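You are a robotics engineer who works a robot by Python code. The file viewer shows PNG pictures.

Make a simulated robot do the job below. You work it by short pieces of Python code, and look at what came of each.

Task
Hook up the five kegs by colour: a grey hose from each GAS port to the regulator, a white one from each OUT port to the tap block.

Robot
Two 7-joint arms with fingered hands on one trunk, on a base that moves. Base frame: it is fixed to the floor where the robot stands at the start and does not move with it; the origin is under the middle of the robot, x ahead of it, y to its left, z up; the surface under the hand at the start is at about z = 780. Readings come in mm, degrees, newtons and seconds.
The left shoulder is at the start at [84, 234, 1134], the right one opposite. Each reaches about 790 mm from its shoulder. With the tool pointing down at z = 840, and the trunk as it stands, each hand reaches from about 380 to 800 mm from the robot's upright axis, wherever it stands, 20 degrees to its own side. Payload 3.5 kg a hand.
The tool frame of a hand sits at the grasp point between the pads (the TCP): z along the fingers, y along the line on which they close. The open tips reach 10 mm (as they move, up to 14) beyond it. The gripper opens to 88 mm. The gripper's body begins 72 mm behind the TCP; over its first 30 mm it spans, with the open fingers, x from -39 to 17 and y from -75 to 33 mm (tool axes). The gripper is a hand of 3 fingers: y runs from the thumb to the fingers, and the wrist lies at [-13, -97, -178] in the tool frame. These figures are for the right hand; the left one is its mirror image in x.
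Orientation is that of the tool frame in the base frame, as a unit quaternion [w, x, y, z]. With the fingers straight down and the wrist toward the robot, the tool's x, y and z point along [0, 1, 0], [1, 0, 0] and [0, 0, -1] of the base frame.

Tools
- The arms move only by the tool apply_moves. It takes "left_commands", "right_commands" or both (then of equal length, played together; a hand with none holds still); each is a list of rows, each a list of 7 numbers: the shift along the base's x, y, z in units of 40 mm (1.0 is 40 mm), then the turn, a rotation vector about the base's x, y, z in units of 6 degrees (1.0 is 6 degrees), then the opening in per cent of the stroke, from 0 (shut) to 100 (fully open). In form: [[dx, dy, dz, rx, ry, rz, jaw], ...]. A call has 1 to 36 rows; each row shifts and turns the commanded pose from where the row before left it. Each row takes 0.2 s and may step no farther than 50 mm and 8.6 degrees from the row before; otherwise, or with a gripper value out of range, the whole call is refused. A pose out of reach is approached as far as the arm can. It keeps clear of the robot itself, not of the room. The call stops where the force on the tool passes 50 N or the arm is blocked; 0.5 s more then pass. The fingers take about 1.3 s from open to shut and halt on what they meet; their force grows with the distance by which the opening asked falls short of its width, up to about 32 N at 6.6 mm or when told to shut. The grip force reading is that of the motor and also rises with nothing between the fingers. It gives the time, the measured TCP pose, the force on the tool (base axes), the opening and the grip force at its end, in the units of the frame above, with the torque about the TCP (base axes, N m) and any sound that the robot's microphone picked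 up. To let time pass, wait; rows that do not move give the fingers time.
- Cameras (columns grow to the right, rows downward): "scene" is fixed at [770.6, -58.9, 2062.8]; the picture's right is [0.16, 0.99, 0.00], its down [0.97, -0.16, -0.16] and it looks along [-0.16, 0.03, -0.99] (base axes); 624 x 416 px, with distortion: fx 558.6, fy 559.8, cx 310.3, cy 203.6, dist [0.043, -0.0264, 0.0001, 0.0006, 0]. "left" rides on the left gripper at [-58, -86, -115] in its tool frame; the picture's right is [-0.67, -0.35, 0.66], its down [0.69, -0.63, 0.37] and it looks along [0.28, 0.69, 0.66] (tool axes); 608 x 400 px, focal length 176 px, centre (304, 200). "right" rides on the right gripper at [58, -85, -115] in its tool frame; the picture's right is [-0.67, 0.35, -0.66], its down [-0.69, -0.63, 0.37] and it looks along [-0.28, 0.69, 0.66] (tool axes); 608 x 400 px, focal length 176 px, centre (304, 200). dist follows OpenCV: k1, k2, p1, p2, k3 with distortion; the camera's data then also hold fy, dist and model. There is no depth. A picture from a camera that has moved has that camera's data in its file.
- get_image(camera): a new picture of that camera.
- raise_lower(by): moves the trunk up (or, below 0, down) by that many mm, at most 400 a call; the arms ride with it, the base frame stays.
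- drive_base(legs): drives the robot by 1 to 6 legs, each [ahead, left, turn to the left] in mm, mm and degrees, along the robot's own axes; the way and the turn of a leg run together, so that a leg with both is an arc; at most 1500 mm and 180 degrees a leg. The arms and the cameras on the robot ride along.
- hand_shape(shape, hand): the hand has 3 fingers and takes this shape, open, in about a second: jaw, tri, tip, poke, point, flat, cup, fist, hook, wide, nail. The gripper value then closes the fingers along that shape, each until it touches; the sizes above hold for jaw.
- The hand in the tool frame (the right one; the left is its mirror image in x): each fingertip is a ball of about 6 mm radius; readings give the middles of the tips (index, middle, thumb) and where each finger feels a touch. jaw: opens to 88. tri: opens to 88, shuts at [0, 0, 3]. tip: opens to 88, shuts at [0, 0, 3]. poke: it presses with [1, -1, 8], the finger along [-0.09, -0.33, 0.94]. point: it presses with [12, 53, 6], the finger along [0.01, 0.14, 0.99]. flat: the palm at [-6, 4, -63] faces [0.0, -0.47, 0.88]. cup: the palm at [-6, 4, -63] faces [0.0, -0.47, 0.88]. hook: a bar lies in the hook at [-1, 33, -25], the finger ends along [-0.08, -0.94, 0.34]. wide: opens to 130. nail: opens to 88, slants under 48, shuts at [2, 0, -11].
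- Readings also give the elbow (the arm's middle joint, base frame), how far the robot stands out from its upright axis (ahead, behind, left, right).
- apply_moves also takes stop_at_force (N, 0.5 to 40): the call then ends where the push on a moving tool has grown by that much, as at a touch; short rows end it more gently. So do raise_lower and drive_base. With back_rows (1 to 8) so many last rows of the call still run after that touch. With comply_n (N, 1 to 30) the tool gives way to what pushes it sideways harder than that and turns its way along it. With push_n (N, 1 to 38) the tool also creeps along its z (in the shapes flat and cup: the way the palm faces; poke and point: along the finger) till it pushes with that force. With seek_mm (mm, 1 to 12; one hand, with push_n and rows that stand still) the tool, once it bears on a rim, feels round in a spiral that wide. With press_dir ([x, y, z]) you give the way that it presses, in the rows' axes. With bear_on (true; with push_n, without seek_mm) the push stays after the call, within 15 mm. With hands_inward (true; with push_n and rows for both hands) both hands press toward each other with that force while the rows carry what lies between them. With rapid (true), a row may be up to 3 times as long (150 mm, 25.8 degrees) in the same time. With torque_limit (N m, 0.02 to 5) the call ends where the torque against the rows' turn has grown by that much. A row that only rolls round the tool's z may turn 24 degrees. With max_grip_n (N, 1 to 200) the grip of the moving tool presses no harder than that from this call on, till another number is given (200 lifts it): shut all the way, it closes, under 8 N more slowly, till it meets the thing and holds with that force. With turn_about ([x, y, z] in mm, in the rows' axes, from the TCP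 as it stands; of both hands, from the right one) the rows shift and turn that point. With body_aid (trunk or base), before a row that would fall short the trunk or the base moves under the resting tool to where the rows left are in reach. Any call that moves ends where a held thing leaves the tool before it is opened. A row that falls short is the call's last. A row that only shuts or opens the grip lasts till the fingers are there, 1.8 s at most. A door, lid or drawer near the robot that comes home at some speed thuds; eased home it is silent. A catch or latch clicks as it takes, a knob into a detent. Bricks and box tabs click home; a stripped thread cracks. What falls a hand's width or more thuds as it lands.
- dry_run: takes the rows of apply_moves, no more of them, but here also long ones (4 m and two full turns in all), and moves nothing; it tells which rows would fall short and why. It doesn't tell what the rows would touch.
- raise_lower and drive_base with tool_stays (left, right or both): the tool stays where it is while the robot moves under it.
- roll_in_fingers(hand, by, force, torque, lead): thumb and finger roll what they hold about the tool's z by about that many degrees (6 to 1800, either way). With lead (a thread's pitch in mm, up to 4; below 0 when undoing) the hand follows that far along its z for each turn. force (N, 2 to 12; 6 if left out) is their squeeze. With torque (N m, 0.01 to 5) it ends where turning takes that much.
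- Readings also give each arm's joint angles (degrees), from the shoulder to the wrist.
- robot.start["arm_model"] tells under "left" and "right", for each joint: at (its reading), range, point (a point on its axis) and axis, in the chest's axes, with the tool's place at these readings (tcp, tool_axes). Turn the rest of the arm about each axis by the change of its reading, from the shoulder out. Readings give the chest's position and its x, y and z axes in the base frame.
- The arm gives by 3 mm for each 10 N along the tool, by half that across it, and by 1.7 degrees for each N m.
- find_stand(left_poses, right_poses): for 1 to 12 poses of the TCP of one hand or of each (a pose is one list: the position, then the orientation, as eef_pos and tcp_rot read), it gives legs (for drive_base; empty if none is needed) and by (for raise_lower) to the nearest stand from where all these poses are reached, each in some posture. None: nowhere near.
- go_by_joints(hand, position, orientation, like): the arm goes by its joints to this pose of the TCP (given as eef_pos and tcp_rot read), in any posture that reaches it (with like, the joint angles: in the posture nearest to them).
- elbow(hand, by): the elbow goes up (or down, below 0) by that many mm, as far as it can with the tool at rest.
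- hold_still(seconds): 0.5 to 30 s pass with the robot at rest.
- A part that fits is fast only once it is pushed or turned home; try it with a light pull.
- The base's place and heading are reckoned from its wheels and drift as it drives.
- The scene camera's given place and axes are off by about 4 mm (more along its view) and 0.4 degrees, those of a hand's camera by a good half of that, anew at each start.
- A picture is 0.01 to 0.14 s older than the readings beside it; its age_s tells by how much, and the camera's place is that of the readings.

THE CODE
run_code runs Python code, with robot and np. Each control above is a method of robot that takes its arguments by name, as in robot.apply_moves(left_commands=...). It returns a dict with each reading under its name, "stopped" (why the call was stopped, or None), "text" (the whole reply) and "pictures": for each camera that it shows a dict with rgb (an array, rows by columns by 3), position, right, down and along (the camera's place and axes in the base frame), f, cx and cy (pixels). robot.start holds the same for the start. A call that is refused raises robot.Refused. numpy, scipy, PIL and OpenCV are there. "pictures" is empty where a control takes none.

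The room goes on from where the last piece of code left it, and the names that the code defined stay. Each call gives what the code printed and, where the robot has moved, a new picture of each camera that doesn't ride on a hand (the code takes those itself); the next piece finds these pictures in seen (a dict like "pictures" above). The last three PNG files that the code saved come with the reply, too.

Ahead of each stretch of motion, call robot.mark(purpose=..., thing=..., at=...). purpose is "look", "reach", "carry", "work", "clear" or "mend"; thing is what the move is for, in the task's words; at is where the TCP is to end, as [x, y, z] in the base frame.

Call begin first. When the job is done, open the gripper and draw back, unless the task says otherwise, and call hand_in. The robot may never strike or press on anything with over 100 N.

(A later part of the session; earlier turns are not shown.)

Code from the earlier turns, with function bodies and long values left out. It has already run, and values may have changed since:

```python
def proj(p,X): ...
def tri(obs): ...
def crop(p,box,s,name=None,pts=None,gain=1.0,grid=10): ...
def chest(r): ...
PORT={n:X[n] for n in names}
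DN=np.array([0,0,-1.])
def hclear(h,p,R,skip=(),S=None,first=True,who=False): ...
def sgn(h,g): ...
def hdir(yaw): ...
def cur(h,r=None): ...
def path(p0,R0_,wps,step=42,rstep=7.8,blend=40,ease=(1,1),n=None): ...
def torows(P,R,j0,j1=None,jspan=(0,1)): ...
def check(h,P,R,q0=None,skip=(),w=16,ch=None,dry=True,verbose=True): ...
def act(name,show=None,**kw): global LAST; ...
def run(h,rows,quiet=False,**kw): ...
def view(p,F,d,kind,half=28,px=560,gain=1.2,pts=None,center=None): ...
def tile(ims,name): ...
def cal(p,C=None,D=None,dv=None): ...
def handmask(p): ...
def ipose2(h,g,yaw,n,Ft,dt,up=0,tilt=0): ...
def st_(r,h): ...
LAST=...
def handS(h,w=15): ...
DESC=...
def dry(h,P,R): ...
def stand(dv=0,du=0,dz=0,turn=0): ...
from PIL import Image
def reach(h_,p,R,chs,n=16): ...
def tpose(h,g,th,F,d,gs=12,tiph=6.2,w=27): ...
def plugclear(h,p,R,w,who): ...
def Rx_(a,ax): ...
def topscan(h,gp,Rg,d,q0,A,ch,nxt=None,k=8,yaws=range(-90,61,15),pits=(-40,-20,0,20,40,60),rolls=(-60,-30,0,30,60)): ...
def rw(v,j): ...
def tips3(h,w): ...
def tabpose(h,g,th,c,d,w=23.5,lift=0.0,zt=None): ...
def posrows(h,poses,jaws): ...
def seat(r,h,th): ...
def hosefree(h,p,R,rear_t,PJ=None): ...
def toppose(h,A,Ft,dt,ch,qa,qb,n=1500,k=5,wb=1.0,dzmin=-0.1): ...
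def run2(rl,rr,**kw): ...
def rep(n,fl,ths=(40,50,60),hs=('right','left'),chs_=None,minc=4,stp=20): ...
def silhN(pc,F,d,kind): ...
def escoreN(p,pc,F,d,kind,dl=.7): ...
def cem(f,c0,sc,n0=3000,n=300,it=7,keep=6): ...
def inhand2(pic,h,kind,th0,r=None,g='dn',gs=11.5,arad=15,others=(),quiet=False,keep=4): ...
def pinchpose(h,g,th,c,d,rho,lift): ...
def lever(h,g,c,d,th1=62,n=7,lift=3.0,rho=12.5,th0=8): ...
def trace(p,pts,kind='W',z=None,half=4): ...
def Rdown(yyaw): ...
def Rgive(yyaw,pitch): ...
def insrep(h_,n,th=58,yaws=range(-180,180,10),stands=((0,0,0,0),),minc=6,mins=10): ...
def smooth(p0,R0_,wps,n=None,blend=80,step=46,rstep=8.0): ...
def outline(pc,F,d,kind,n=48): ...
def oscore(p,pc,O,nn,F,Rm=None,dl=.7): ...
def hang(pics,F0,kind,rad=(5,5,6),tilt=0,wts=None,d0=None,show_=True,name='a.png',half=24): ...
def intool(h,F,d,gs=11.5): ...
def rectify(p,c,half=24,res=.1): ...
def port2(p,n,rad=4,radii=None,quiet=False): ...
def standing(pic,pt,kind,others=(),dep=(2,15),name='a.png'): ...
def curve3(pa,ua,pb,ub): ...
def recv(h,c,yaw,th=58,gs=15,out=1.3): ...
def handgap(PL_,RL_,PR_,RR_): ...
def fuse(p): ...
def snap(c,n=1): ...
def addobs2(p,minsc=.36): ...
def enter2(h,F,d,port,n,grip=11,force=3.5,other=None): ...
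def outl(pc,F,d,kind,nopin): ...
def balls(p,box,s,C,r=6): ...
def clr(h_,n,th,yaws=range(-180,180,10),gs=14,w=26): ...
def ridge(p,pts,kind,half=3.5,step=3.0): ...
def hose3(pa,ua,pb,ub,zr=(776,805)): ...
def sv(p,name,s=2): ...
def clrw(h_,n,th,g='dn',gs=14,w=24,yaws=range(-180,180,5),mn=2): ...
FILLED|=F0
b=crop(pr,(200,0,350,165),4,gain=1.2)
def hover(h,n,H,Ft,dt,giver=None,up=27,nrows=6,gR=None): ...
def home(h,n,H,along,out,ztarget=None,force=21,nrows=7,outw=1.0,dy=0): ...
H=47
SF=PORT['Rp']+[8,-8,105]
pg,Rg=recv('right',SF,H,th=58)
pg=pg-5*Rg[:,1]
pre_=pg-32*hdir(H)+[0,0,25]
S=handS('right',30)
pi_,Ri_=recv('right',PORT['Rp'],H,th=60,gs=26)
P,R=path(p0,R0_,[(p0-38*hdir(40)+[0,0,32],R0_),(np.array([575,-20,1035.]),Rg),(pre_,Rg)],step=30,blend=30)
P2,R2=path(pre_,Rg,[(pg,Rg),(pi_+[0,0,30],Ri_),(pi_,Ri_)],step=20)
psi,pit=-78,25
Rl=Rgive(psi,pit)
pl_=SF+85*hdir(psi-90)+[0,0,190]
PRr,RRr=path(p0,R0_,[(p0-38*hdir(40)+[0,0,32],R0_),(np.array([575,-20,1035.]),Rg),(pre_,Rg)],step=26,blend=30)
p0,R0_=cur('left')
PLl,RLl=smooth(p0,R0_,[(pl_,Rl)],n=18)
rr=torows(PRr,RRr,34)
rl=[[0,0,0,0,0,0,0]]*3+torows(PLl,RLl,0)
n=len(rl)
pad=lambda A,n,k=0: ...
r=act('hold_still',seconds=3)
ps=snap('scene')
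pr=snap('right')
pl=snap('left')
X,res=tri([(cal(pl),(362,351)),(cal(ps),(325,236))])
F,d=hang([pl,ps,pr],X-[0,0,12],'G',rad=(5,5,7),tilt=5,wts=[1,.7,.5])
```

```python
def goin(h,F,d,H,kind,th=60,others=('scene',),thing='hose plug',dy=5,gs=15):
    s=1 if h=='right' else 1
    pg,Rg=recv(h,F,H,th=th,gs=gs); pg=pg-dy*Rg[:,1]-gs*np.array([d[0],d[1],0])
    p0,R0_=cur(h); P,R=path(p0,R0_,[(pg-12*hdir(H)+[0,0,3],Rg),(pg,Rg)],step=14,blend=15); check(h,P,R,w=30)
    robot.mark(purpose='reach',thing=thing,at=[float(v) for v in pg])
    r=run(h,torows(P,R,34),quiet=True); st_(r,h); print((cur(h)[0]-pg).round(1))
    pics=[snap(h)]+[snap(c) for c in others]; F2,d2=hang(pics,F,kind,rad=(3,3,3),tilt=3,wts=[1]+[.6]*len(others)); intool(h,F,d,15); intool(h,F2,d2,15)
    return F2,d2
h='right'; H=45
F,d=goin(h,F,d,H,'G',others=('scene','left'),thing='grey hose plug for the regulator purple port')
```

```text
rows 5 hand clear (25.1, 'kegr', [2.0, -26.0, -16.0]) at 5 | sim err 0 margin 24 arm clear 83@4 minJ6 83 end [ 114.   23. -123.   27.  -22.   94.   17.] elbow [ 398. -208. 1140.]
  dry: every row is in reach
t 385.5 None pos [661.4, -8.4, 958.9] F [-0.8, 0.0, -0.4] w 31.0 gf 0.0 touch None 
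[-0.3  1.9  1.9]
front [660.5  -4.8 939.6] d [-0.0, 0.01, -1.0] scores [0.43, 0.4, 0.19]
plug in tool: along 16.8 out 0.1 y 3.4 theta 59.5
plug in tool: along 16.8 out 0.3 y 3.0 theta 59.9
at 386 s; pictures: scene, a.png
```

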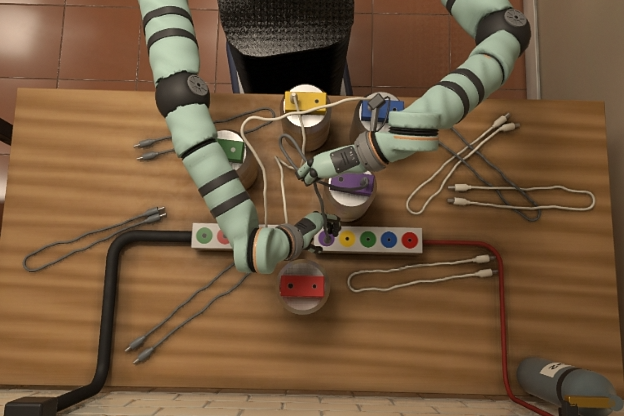

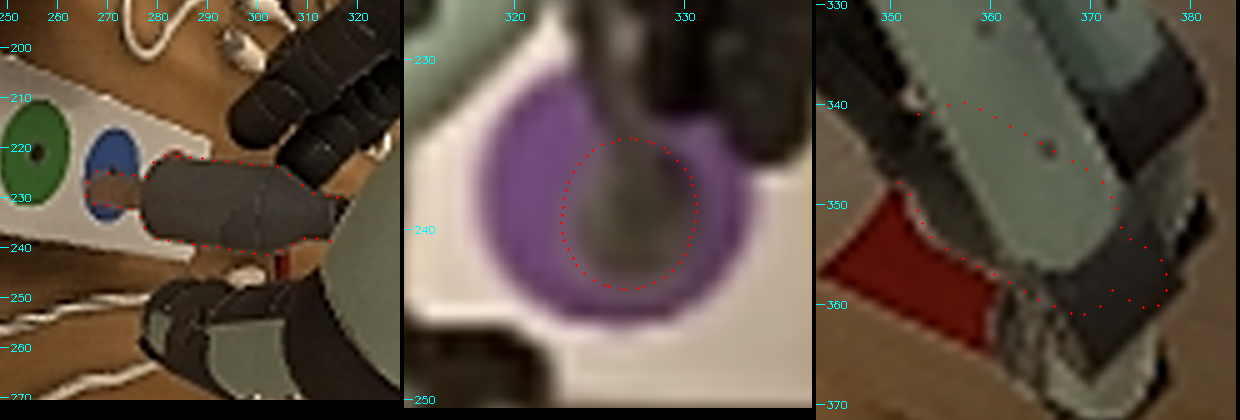

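```python
v=-1.2*hdir(H)-1.5*cur(h)[1][:,1]+[0,0,-1.0]
r=run(h,[rw(v,34),rw([0,0,0],0)],quiet=True,max_grip_n=7); st_(r,h); seat(r,h,60)
pr=snap('right'); ps=snap('scene'); F,d,Ft,dt=inhand2(pr,h,'G',62,gs=16,others=[ps]); port=port2(pr,'Rp')
tile([view(pr,F,d,'G'),view(ps,F,d,'G')],'a.png')
```

```text
t 387.2 None pos [661.8, -10.9, 957.6] F [0.9, 0.9, -0.2] w 10.1 gf 6.9 touch [[3.8, 6.2, 3.8], [-8.4, 7.5, 2.1], [-1.1, -7.7, 3.2]] 
t 387.2 gf 6.9 w 10.1 centre [-4.2  0.6] ridges -4.9 1.9 tips y [  9.6  11.3 -10.3]
in hand: along 15.7 out 2.4 y 0.9 theta 61.6 side -2.8 score 0.469 | tip [666.2  -7.7 924.4] tilt 3.4 (0.47s)
port Rp off [-0.  -0.8] radii [ 3.6 17.9] score 0.54
at 387 s; pictures: scene, a.png
```

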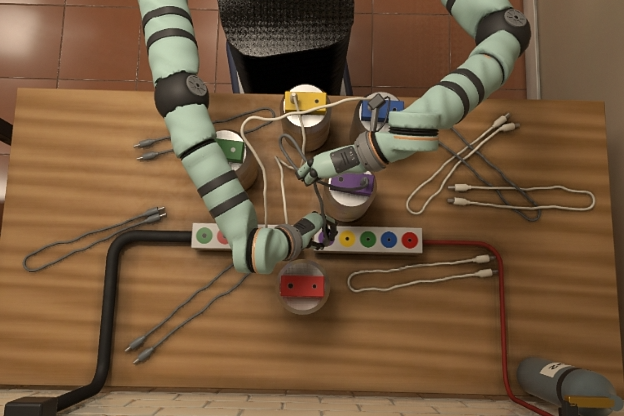

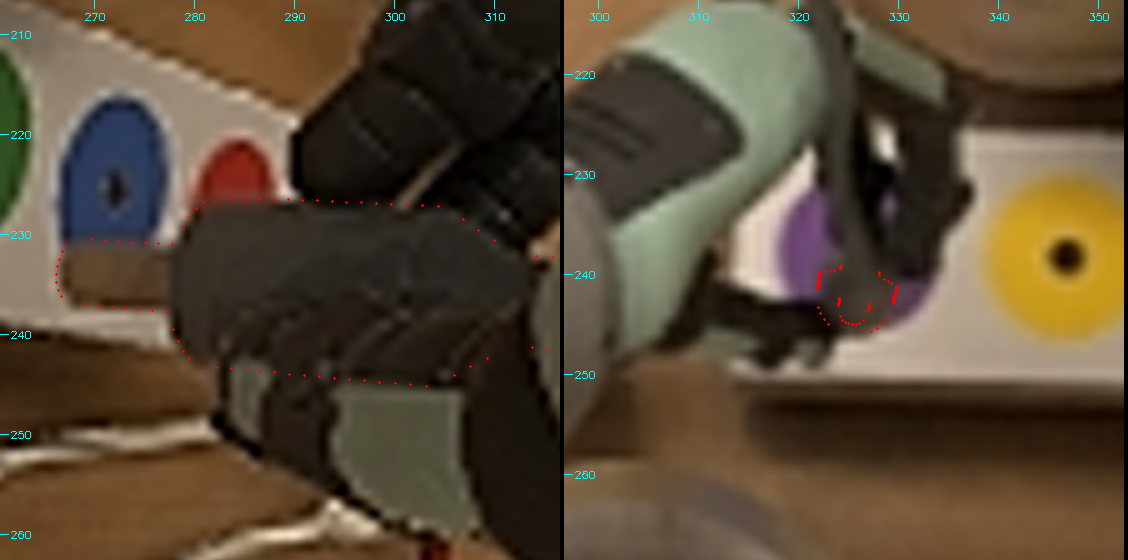

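```python
p1,R1=ipose2(h,'dn',H,'Rp',Ft,dt,up=27); pe=np.array([602,10,1042.]); print(hclear(h,p1-[0,0,27],R1,S=handS(h,24),first=False,who=True,skip=('Rp',)), handgap(pe[None],Rl[None],p1[None],R1[None]), hclear('left',pe,Rl,who=True))
r=hover(h,'Rp',H,Ft,dt,giver=pe-cur('left')[0],nrows=9); seat(r,h,62)
pr=snap('right'); ps=snap('scene'); F,d,Ft,dt=inhand2(pr,h,'G',62,gs=15.7,others=[ps]); port=port2(pr,'Rp'); print((F+15.5*d-port).round(1))
tile([view(pr,F,d,'G',pts=port[None],half=36),view(ps,F,d,'G')],'a.png')
```

```text
(9.6, 'kegr', [-26.0, -62.0, -109.0]) [65.3] (46.2, 'plugpG', [-3.0, -22.0, -32.0])
t 389.4 None pos [643.9, -4.3, 874.8] F [0.7, 0.3, 0.1] w 9.0 gf 7.0 touch [[2.8, 6.3, 4.0], [-7.8, 6.8, 3.1], [-0.8, -7.0, 3.1]] 
t 389.4 gf 7.0 w 9.0 centre [-4.4  0.4] ridges -4.5 2.2 tips y [  8.7  11.1 -10.3]
in hand: along 19.4 out 2.8 y 0.5 theta 58.6 side -2.7 score 0.404 | tip [645.   -2.6 837.5] tilt 3.2 (0.37s)
port Rp off [-0.2 -1.6] radii [ 3.5 17.8] score 0.44
[-0.4 -1.   7.2]
at 390 s; pictures: scene, a.png
```

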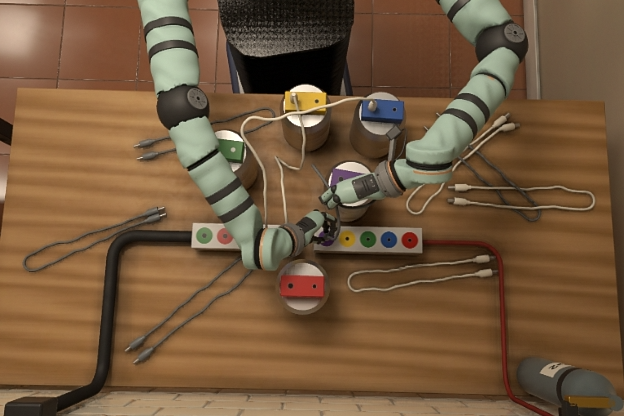

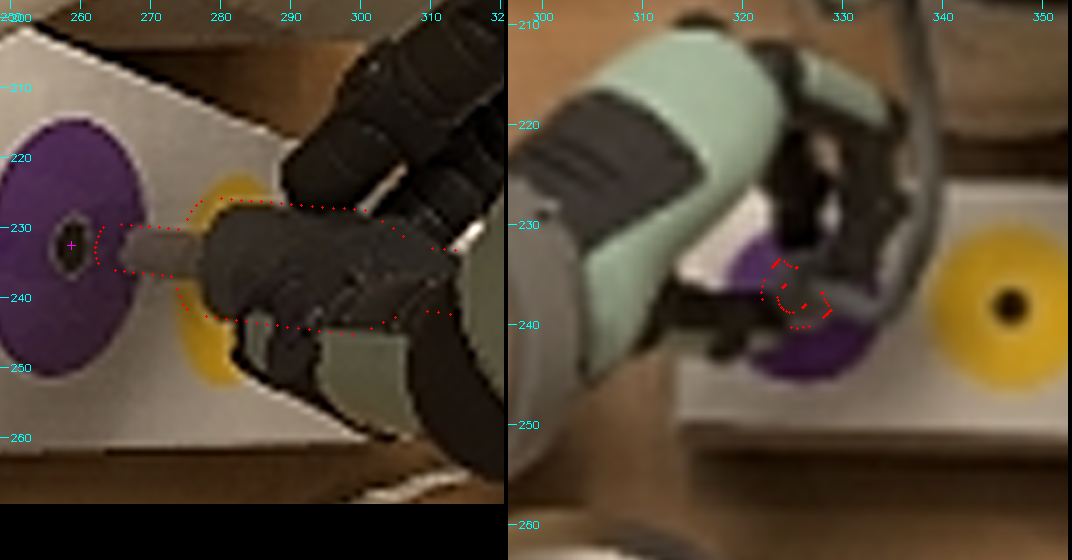

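```python
def inhand3(pic,h,kind,th0,gs,r=None,others=(),sg=0.7,arad=8,quiet=False):
    r=r or LAST; p0,R0_=pic['tp'],pic['tR']; handmask(pic)
    pics=[pic]+list(others); pcs=[cal(p) for p in pics]; tp=np.array(r[h+'_fingertips']); s=sgn(h,'dn')
    y0=(tp[2,1]+max(tp[0,1],tp[1,1]))/2+0.5
    def pose(X):
        th=np.radians(X[:,3]); sd_=np.radians(X[:,4]); z=0*th; d0=np.c_[s*np.cos(th),z,np.sin(th)]; d=d0*np.cos(sd_)[:,None]+np.c_[z,np.sin(sd_),z]; e=np.c_[-s*np.sin(th),z,np.cos(th)]
        return np.c_[z,X[:,2],z+3]+X[:,1:2]*e+X[:,0:1]*d,d
    def f(X,dl):
        Ft,dt=pose(X); v=-sum(escoreN(p,pc,p0+Ft@R0_.T,dt@R0_.T,kind,dl)*(1 if i==0 else .5) for i,(p,pc) in enumerate(zip(pics,pcs)))
        return v+0.003*(((X[:,1]-1.8)/2.5)**2+((X[:,4]+1)/2.5)**2+((X[:,0]-gs)/sg)**2+((X[:,2]-y0)/0.7)**2+((X[:,3]-th0)/10)**2)
    sc,x=cem(f,np.array([gs,1.8,y0,th0,-1]),np.array([sg*1.5,3,1.2,arad,4.]),keep=4); Ft,dt=pose(x[None]); Ft,dt=Ft[0],dt[0]; F=p0+R0_@Ft; d=R0_@dt
    if not quiet: print('in hand: along %.1f out %.1f y %.1f theta %.1f side %.1f'%tuple(x),'score %.3f'%-sc,'| tip',(F+15.5*d).round(1),'tilt %.1f'%np.degrees(np.arccos(-d[2])))
    inhand3.x=x; return F,d,Ft,dt
pr=snap('right',3)
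F,d,Ft,dt=inhand3(pr,h,'G',61,15.7); port=port2(pr,'Rp'); print((F+15.5*d-port).round(1))
tile([view(pr,F,d,'G',pts=port[None],half=36,gain=1.6)],'a.png')
```

```text
in hand: along 16.3 out 1.8 y 0.5 theta 64.3 side -1.3 score 0.266 | tip [646.2  -0.4 840.8] tilt 2.8
port Rp off [-0.1 -1.7] radii [ 3.5 17.8] score 0.45
[ 0.8  1.3 10.5]
at 395 s; pictures: a.png
```

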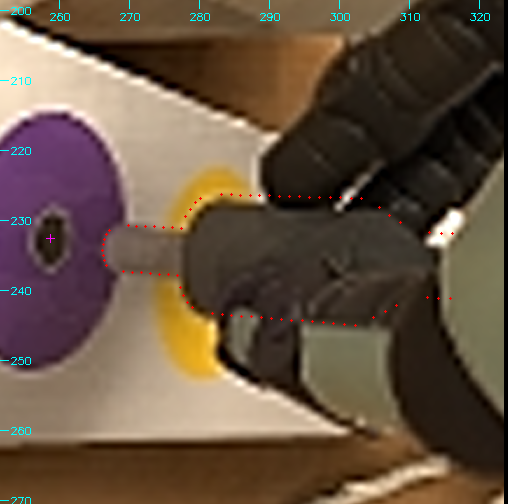

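```python
d_=(d+DN)/np.linalg.norm(d+DN); tip=F+15.5*d+[0,-0.4,0]
z0,dep=enter2(h,tip-15.5*d_,d_,port,'Rp'); seat(LAST,h,62)
pr=snap('right'); tile([view(pr,port+[0,0,15.5-dep],DN,'G',pts=port[None],gain=1.6)],'a.png')
```

```text
aligned, off [ 1.3 -0.1  1.4]
t 397.6 stopped in row 5 (right hand): the force on the tool changed by as much as was asked; the commanded pose now lies on the row's line, as far along as the tool got pos [643.3, -4.5, 863.1] F [-0.3, 0.9, 2.7] w 8.3 gf 10.4 touch [[2.0, 4.9, 4.6], [-7.4, 7.4, 3.5], [-1.5, -5.9, 4.0]] 
depth 1.3
t 397.6 gf 10.4 w 8.3 centre [-6.6  0.2] ridges -5.4 1.3 tips y [ 6.3 10.7 -9.8]
at 398 s; pictures: scene, a.png
```

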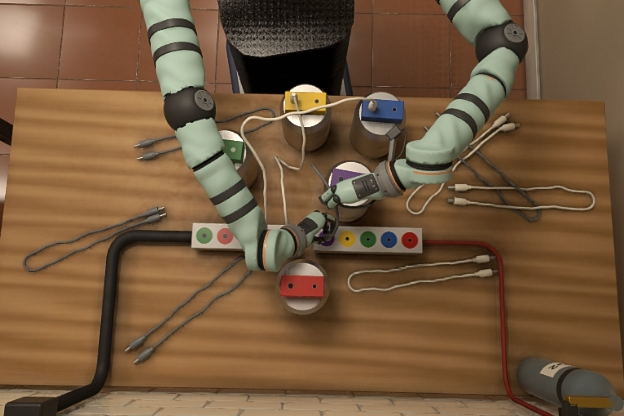

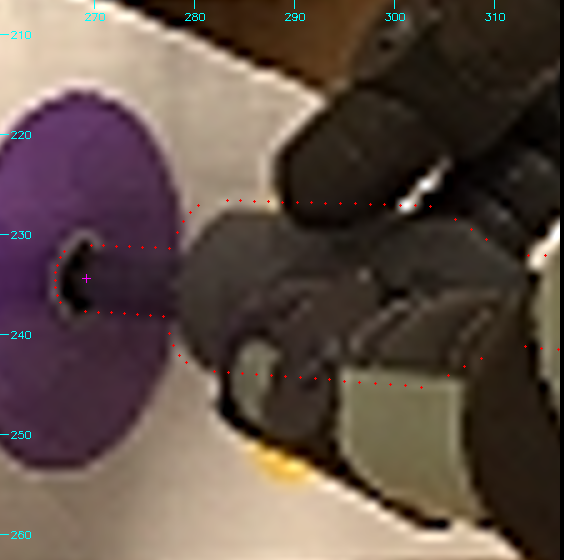

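```python
print(LAST['right_ft_torque'],LAST['right_force'],LAST['right_fingertips'])
pr=snap('right',4); pl=snap('left',2); ps=snap('scene',2)
pc=cal(pr); print(np.array(pc['position']).round(), proj(pc,np.array([port,port+[0,0,3],port+3*hdir(45),port+3*hdir(135)])).round(1))
a=crop(pr,(255,218,300,252),16,gain=2.2,grid=5); Image.fromarray(a).save('a.png'); sv(pl,'b.png'); crop(ps,(290,190,370,270),10,'c.png',gain=1.4)
```

```text
[-0.01, 0.04, -0.01] [-0.3, 0.9, 2.7] [[4.9, 6.3, 2.4], [-8.7, 10.7, 3.3], [-0.8, -9.8, 2.2]]
[ 632. -142.  935.] [[269.2 234.3]
 [271.7 234.4]
 [270.4 236.4]
 [270.6 231.9]]
at 398 s; pictures: a.png, b.png, c.png
```

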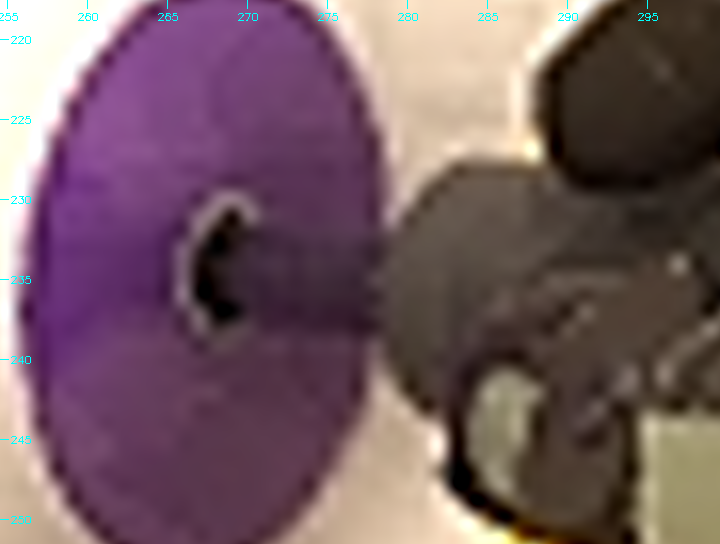

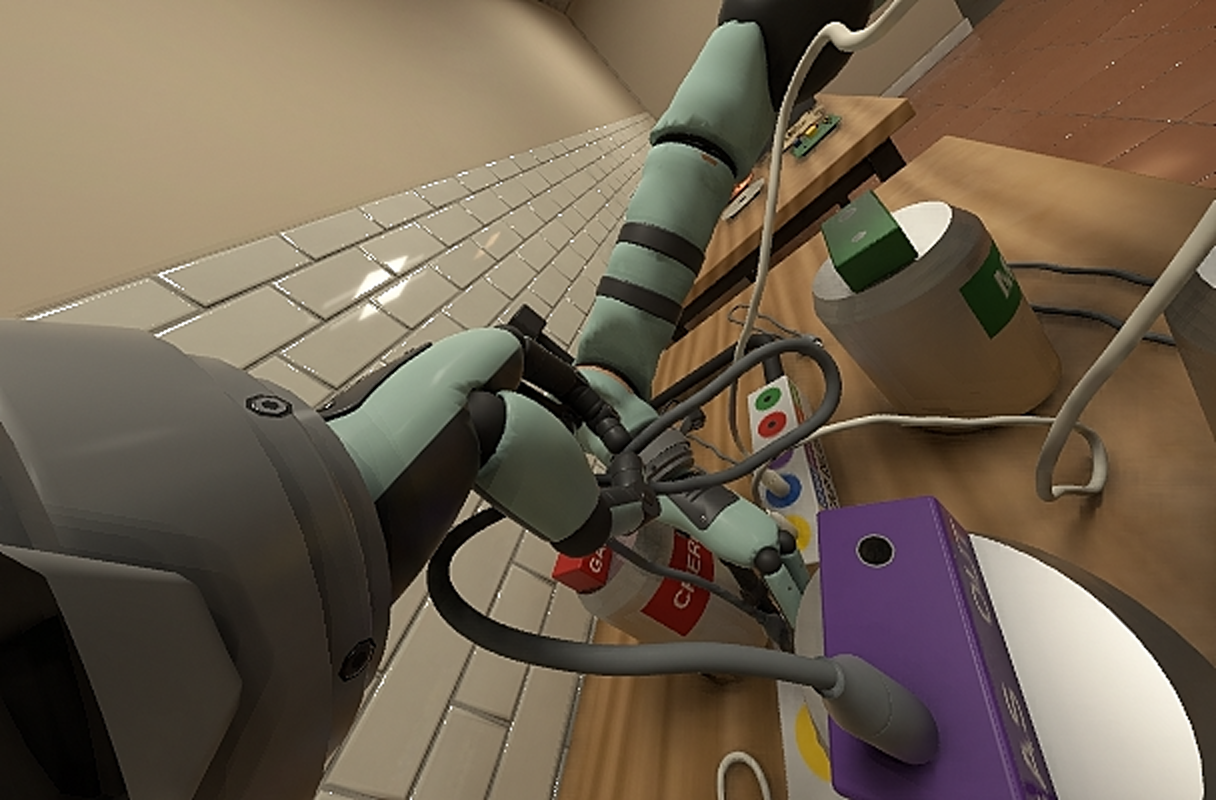

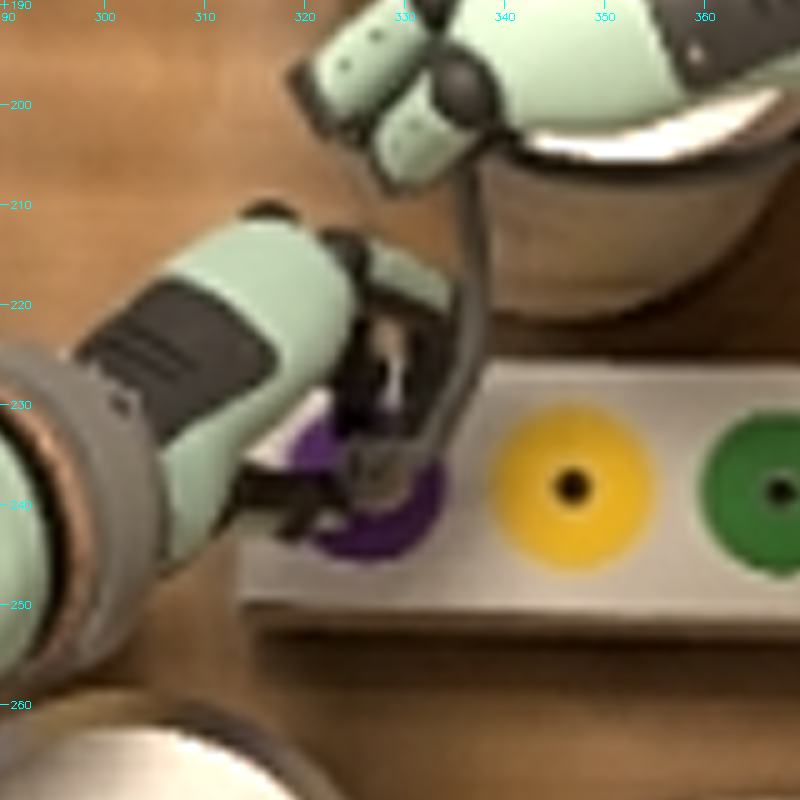

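```python
robot.mark(purpose='mend',thing='plug missed the regulator purple port',at=[float(v) for v in cur(h)[0]-2.8*hdir(45)])
v=-2.8*hdir(45)-1.2*hdir(135)
r=run(h,[rw([0,0,3],0),rw(v,0)],quiet=True); st_(r,h); seat(r,h,62)
pr=snap('right',3); F,d,Ft,dt=inhand3(pr,h,'G',62,15.7); port=port2(pr,'Rp'); print((F+15.5*d-port).round(1))
a=crop(pr,(255,218,300,252),16,gain=2.2,grid=5); b=view(pr,F,d,'G',pts=port[None],gain=1.8,px=544); Image.fromarray(np.hstack([a,b])).save('a.png')
```

```text
t 398.4 None pos [641.8, -5.3, 866.6] F [0.7, 0.2, -0.2] w 7.6 gf 10.7 touch [[2.3, 5.4, 4.0], [-8.5, 7.3, 2.1], [-1.9, -6.0, 3.0]] 
t 398.4 gf 10.7 w 7.6 centre [-6.2  0.3] ridges -5.3 1.4 tips y [ 6.3 10.5 -9.8]
in hand: along 16.0 out 1.6 y 0.7 theta 75.7 side -2.7 score 0.222 | tip [648.6   0.8 833.5] tilt 12.4
port Rp off [-0.5 -0.7] radii [ 3.4 17.9] score 0.38
[3.6 1.5 3.1]
Traceback (most recent call last):
  File "code217", line 5, in <module>
    a=crop(pr,(255,218,300,252),16,gain=2.2,grid=5); b=view(pr,F,d,'G',pts=port[None],gain=1.8,px=544); Image.fromarray(np.hstack([a,b])).save('a.png')
                                                                                                                        ~~~~~~~~~^^^^^^^
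ValueError: all the input array dimensions except for the concatenation axis must match exactly, but along dimension 0, the array at index 0 has size 544 and the array at index 1 has size 504
at 399 s; pictures: scene
```

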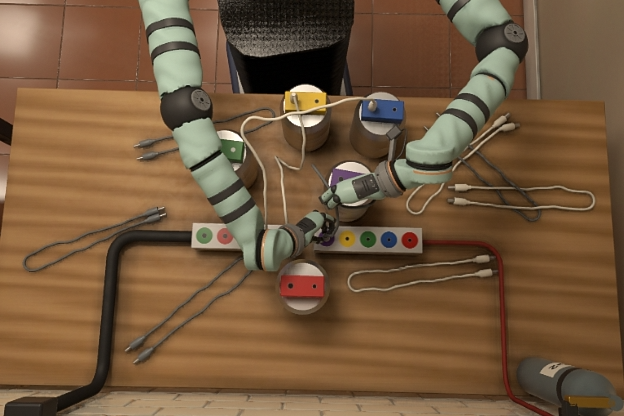

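```python
a=crop(pr,(255,218,320,252),14,gain=2.4,grid=5); Image.fromarray(a).save('a.png'); Image.fromarray(b).save('b.png')
pc=cal(pr); print(proj(pc,np.array([port,port+[0,0,3],port+3*hdir(45),port+3*hdir(135)])).round(1)); print(LAST['right_fingertips'])
```

```text
[[268.1 234.7]
 [270.6 234.9]
 [269.4 236.8]
 [269.5 232.4]]
[[4.9, 6.3, 2.4], [-8.3, 10.5, 3.2], [-0.8, -9.8, 2.2]]
at 399 s; pictures: a.png, b.png
```

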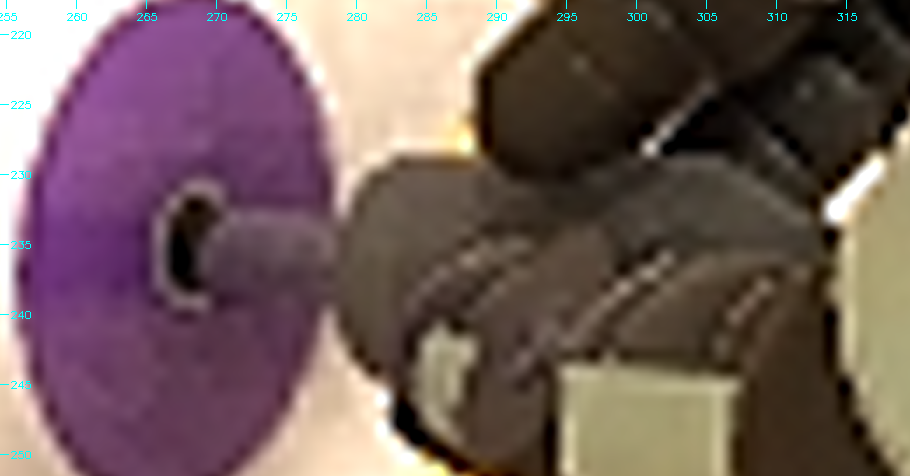

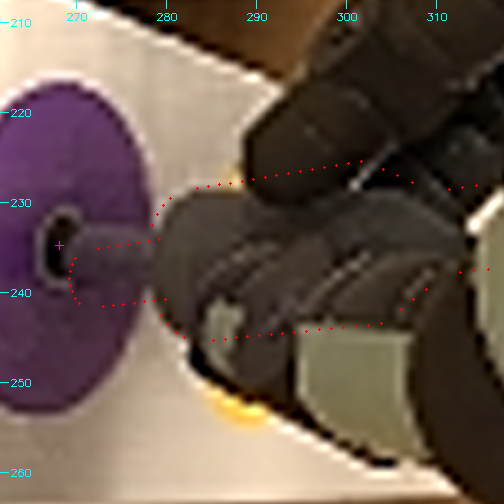

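```python
robot.mark(purpose='work',thing='push the plug into '+DESC['Rp'],at=[float(v) for v in cur(h)[0]-[0,0,12]])
v=-0.7*hdir(45)+0.4*hdir(135)
r=run(h,[rw(v+[0,0,-1],0)]+[rw([0,0,-2.5],0)]*5,quiet=True,stop_at_force=3.5); st_(r,h); dep=z0-r[h+'_eef_pos'][2]; print('depth',dep); seat(r,h,62)
pr=snap('right',2); a=crop(pr,(255,218,320,252),14,gain=2.4,grid=5); Image.fromarray(a).save('a.png')
```

```text
t 401.2 stopped in row 6 (right hand): the force on the tool changed by as much as was asked; the commanded pose now lies on the row's line, as far along as the tool got pos [640.2, -6.4, 858.0] F [-0.3, 1.2, 0.7] w 7.5 gf 11.1 touch [[1.4, 5.2, 4.6], [-8.7, 6.8, 1.7], [-2.5, -5.2, 3.6]] 
depth 6.433368767611228
t 401.2 gf 11.1 w 7.5 centre [-7.2  0.5] ridges -5.7 1.1 tips y [ 6.4 11.7 -9.8]
at 401 s; pictures: scene, a.png
```

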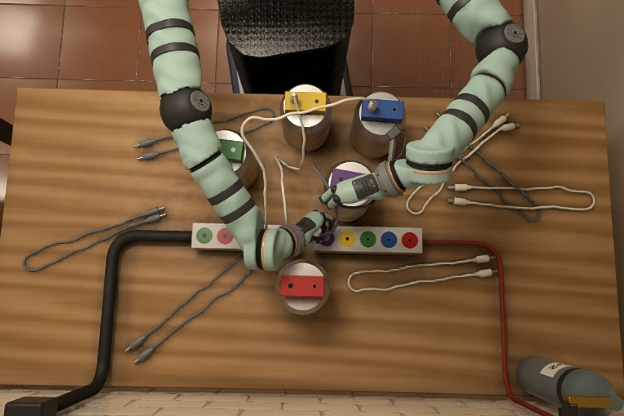

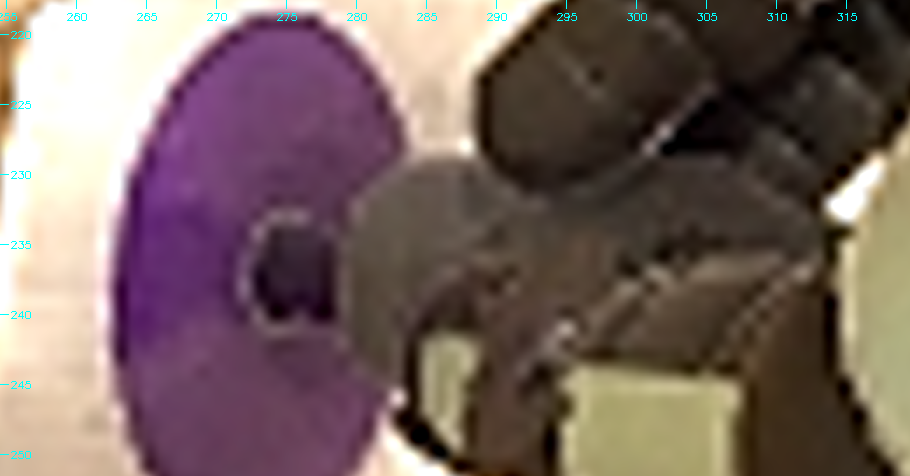

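```python
def intool2(pic,h,F,d,gs=15):
    p0,R0_=pic['tp'],pic['tR']; c=R0_.T@(F-gs*d-p0); dt=R0_.T@d; s=1 if h=='right' else -1; th=np.degrees(np.arctan2(dt[2],dt[0]*s)); e=np.array([-s*np.sin(np.radians(th)),0,np.cos(np.radians(th))]); v=c-[0,0,3]
    print('plug in tool: along %.1f out %.1f y %.1f theta %.1f'%(gs+v@dt,v@e,v[1],th)); return gs+v@dt,v@e,v[1]
port=port2(pr,'Rp'); al,ou,yy=intool2(pr,h,port+[0,0,15.5-6.0],DN)
ou=(ou+4.8)/2; print(ou)
r=home(h,'Rp',H,15.7,ou,outw=1.3,dy=np.clip(yy,-1.5,1.5)*.5,nrows=8)
pr=snap('right'); tile([view(pr,port,DN,'G',pts=port[None],gain=1.8)],'a.png')
```

```text
port Rp off [-0.7 -1.8] radii [ 3.3 17.9] score 0.32
plug in tool: along 16.1 out 5.6 y 0.3 theta 63.4
5.175606513582572
t 404.7 None pos [643.4, -3.5, 870.2] F [-0.4, -0.2, 3.0] w 2.5 gf 14.0 touch [[1.9, 0.7, 5.6], [-9.6, 6.2, 5.9], [0.1, -4.0, 4.4]] 
t 406.8 None pos [640.3, -5.6, 855.5] F [-12.6, -5.9, 11.8] w 2.8 gf 17.2 touch [None, [-9.6, 6.4, 5.7], None] 
went 14.7 TCP over port 25.2
at 407 s; pictures: scene, a.png
```

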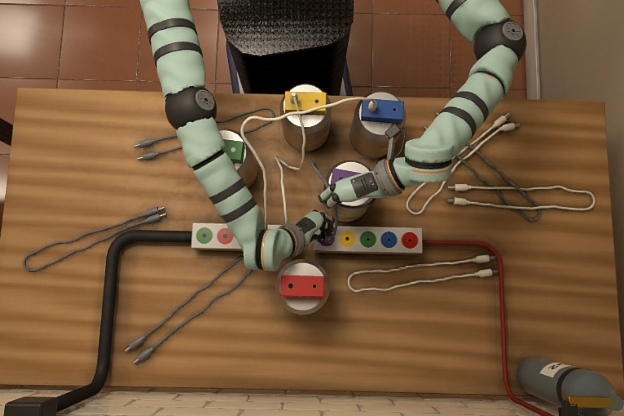

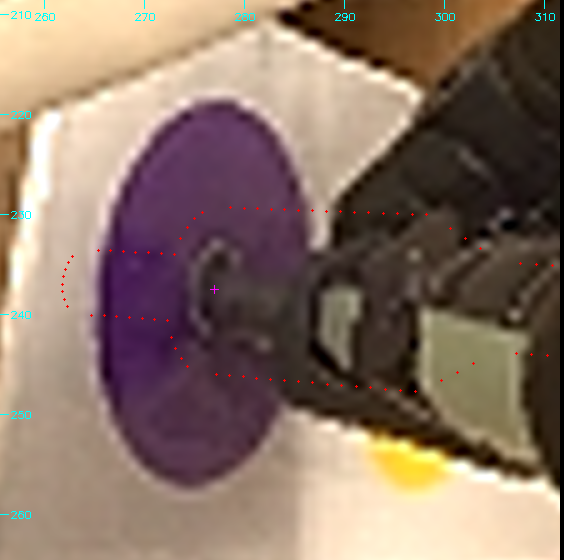

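```python
pr=snap('right',2); pl=snap('left'); ps=snap('scene',2)
crop(pr,(245,205,335,275),10,'a.png',gain=2.0,grid=5); crop(ps,(300,200,360,260),14,'b.png',gain=1.6); crop(pl,(330,250,430,350),8,'c.png',gain=1.6); print(LAST['right_fingertips'],LAST['right_ft_torque'],LAST['left_force'])
```

```text
[[2.3, 1.4, 0.8], [-9.1, 8.2, 3.0], [-1.3, -5.6, 1.0]] [0.05, -0.04, 0.08] [0.3, -0.5, -0.6]
at 407 s; pictures: a.png, b.png, c.png
```

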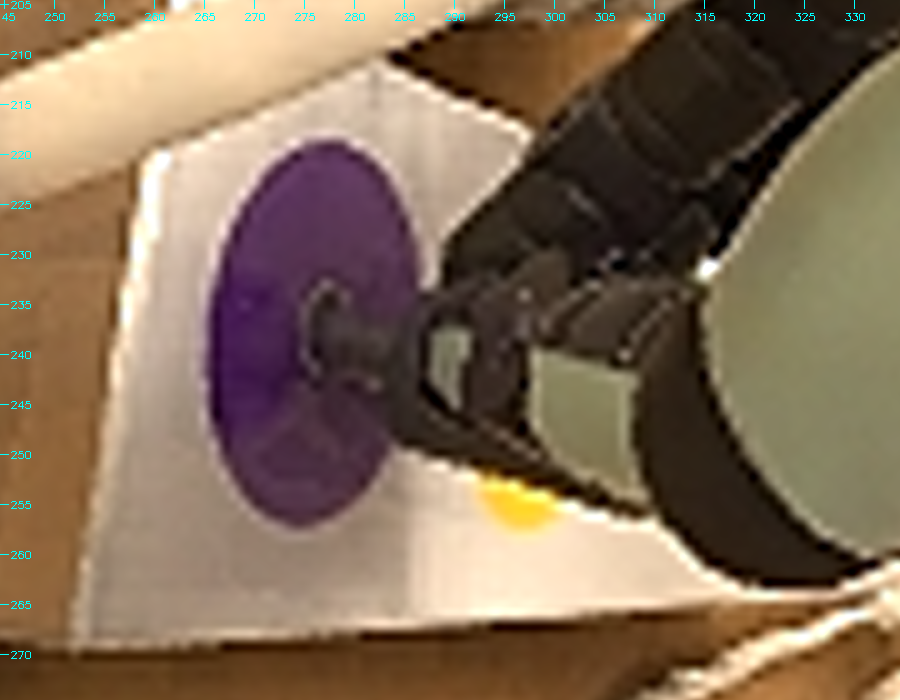

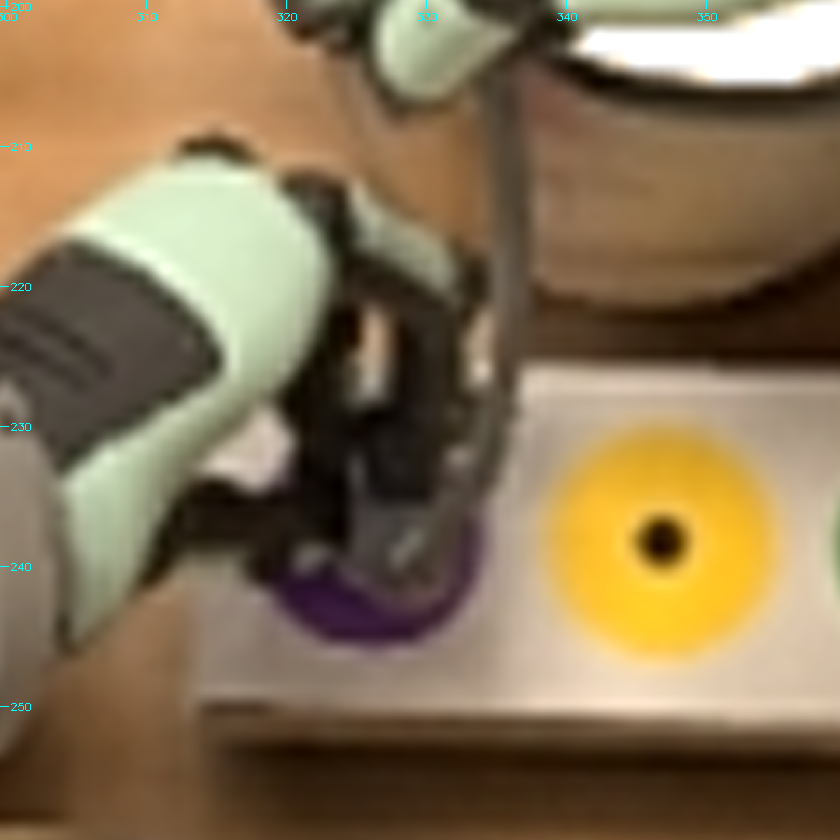

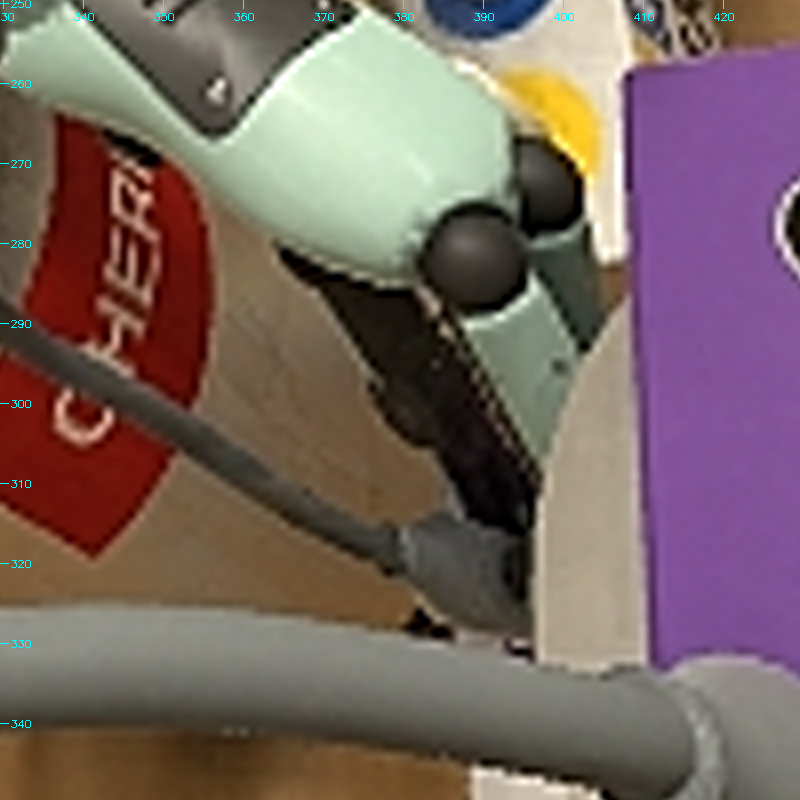

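```python
pe=np.array([559,-20,1023.]); p0,R0_=cur('left'); pr0,Rr0=cur('right')
print(handgap(pe[None],R0_[None],pr0[None]+[0,0,8],Rr0[None]),hclear('left',pe,R0_,who=True))
robot.mark(purpose='mend',thing='leaning plug at the regulator purple port',at=[float(v) for v in pr0+[0,0,8]])
P,R=path(p0,R0_,[(pe,R0_)],n=7); rl=[[0]*7]+torows(P,R,0)
rr=[rw([0,0,5],0),rw([0,0,1],0),rw([0,0,0],0),rw([0,0,0],0),rw([0,0,0],32)]+[rw([0,0,0],32)]*4
r=run2(rl,rr); st_(r,'right'); st_(r,'left')
pr=snap('right',2); pl=snap('left'); ps=snap('scene',2)
crop(pr,(245,205,335,275),10,'a.png',gain=2.0,grid=5); crop(ps,(290,170,380,260),9,'b.png',gain=1.4); sv(pl,'c.png')
```

```text
[65.9] (42.5, 'kegp', [-0.0, -12.0, 3.0])
t 409.0 None pos [645.3, -4.1, 855.6] F [0.3, 0.0, 0.5] w 27.2 gf 0.0 touch None 
t 409.0 None pos [562.8, -17.8, 1021.3] F [-0.3, -0.4, -0.2] w 0.0 gf 12.0 touch None
at 409 s; pictures: scene, a.png, b.png, c.png
```

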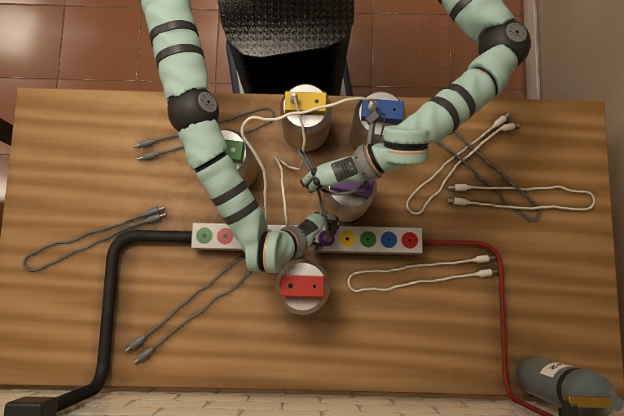

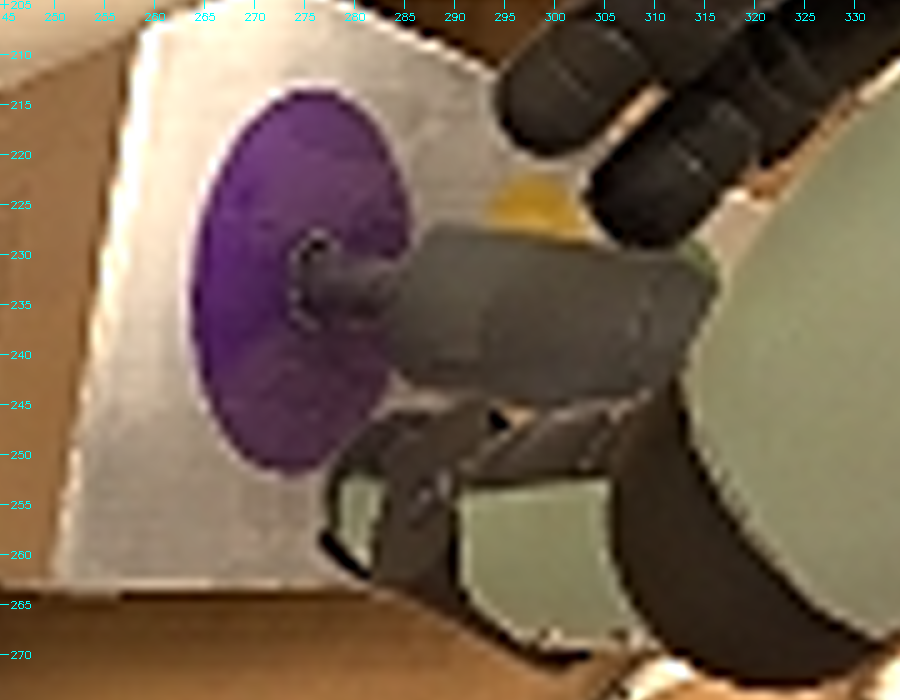

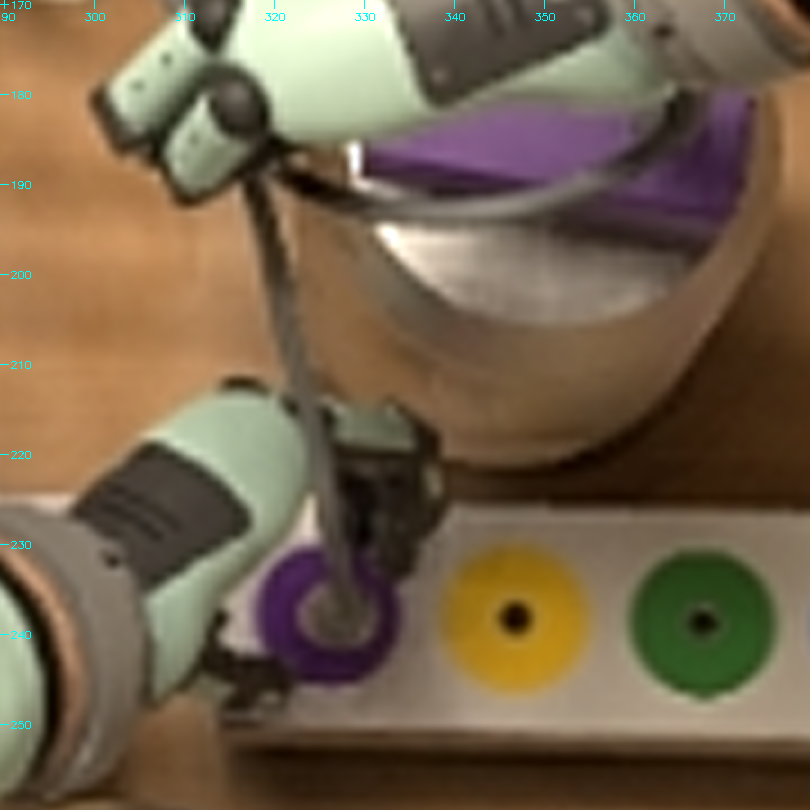

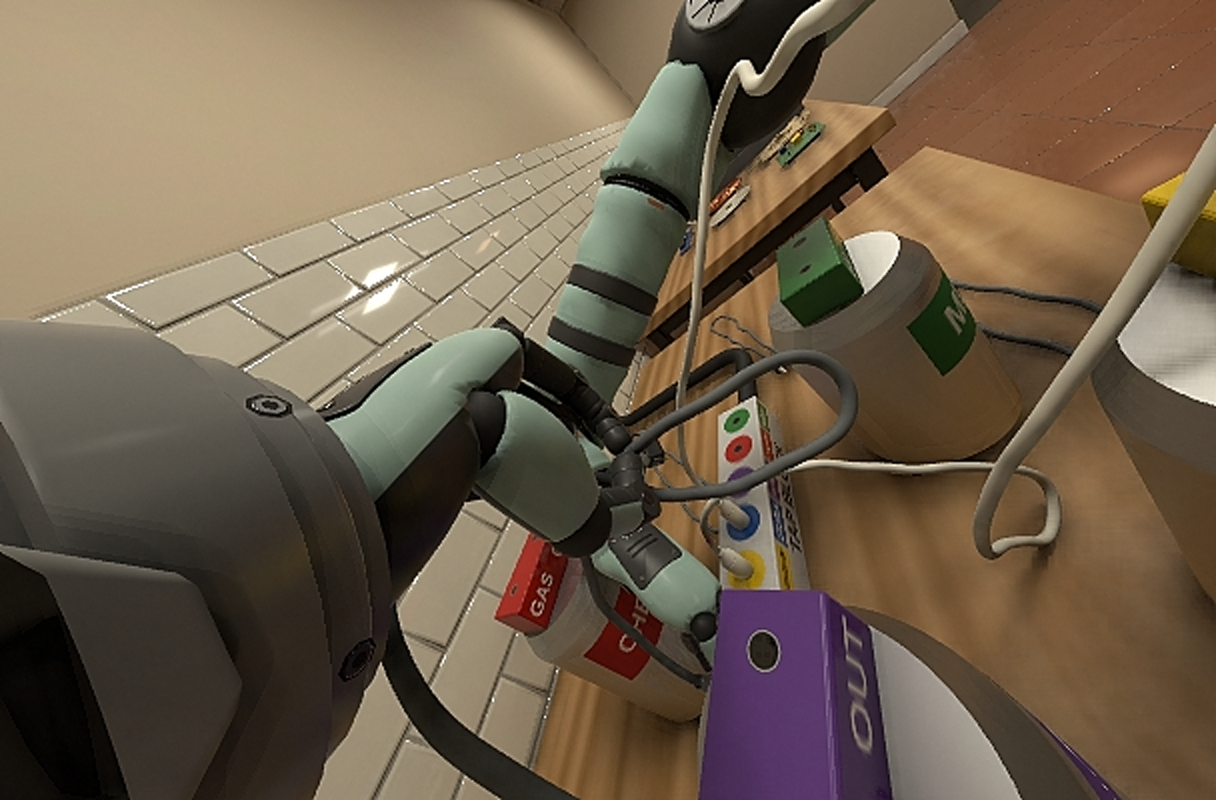

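```python
port=port2(pr,'Rp'); F,d=hang([pr,ps],port+[1,1,14],'G',rad=(3,3,3),tilt=6,wts=[1,.6]); print('tip-port',(F+15.5*d-port).round(1)); intool2(pr,h,F,d,15)
```

```text
port Rp off [-0.7 -2.7] radii [ 3.7 17.6] score 0.31
front [647.1   1.3 841.5] d [-0.1, 0.07, -0.99] scores [0.21, 0.36]
tip-port [ 0.7  5.1 -4.2]
plug in tool: along 10.9 out 4.2 y 0.9 theta 61.9
at 409 s; pictures: a.png
```

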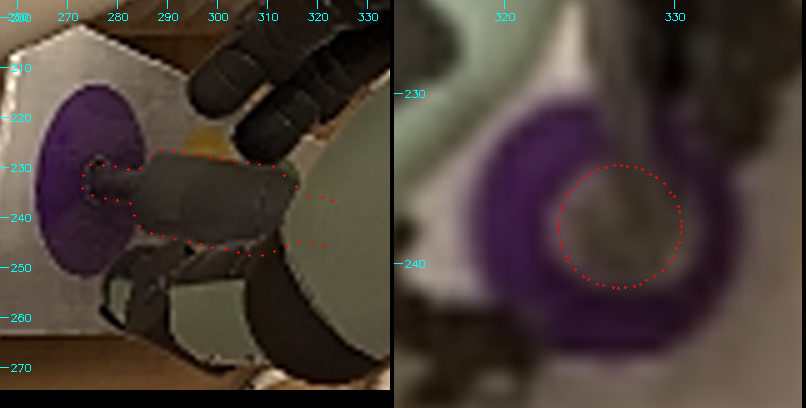

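```python
robot.mark(purpose='mend',thing='regrip the plug at the regulator purple port',at=[float(v) for v in cur(h)[0]+[0,0,6]])
r=run(h,[rw([0,0,6],32),rw([0,0,0],0)],quiet=True,max_grip_n=7); st_(r,h); s_=seat(r,h,62)
pr=snap('right',2); crop(pr,(245,205,335,275),10,'a.png',gain=2.0,grid=5)
```

```text
t 410.4 None pos [644.2, -4.0, 860.8] F [-1.1, -0.9, 1.4] w 4.9 gf 5.2 touch [[2.1, 5.4, 7.0], [-8.6, 8.8, 3.7], [-2.7, -4.3, 3.3]] 
t 410.4 gf 5.2 w 4.9 centre [-8.   1.5] ridges -4.5 1.7 tips y [ 6.1 12.6 -7.1]
at 410 s; pictures: scene, a.png
```

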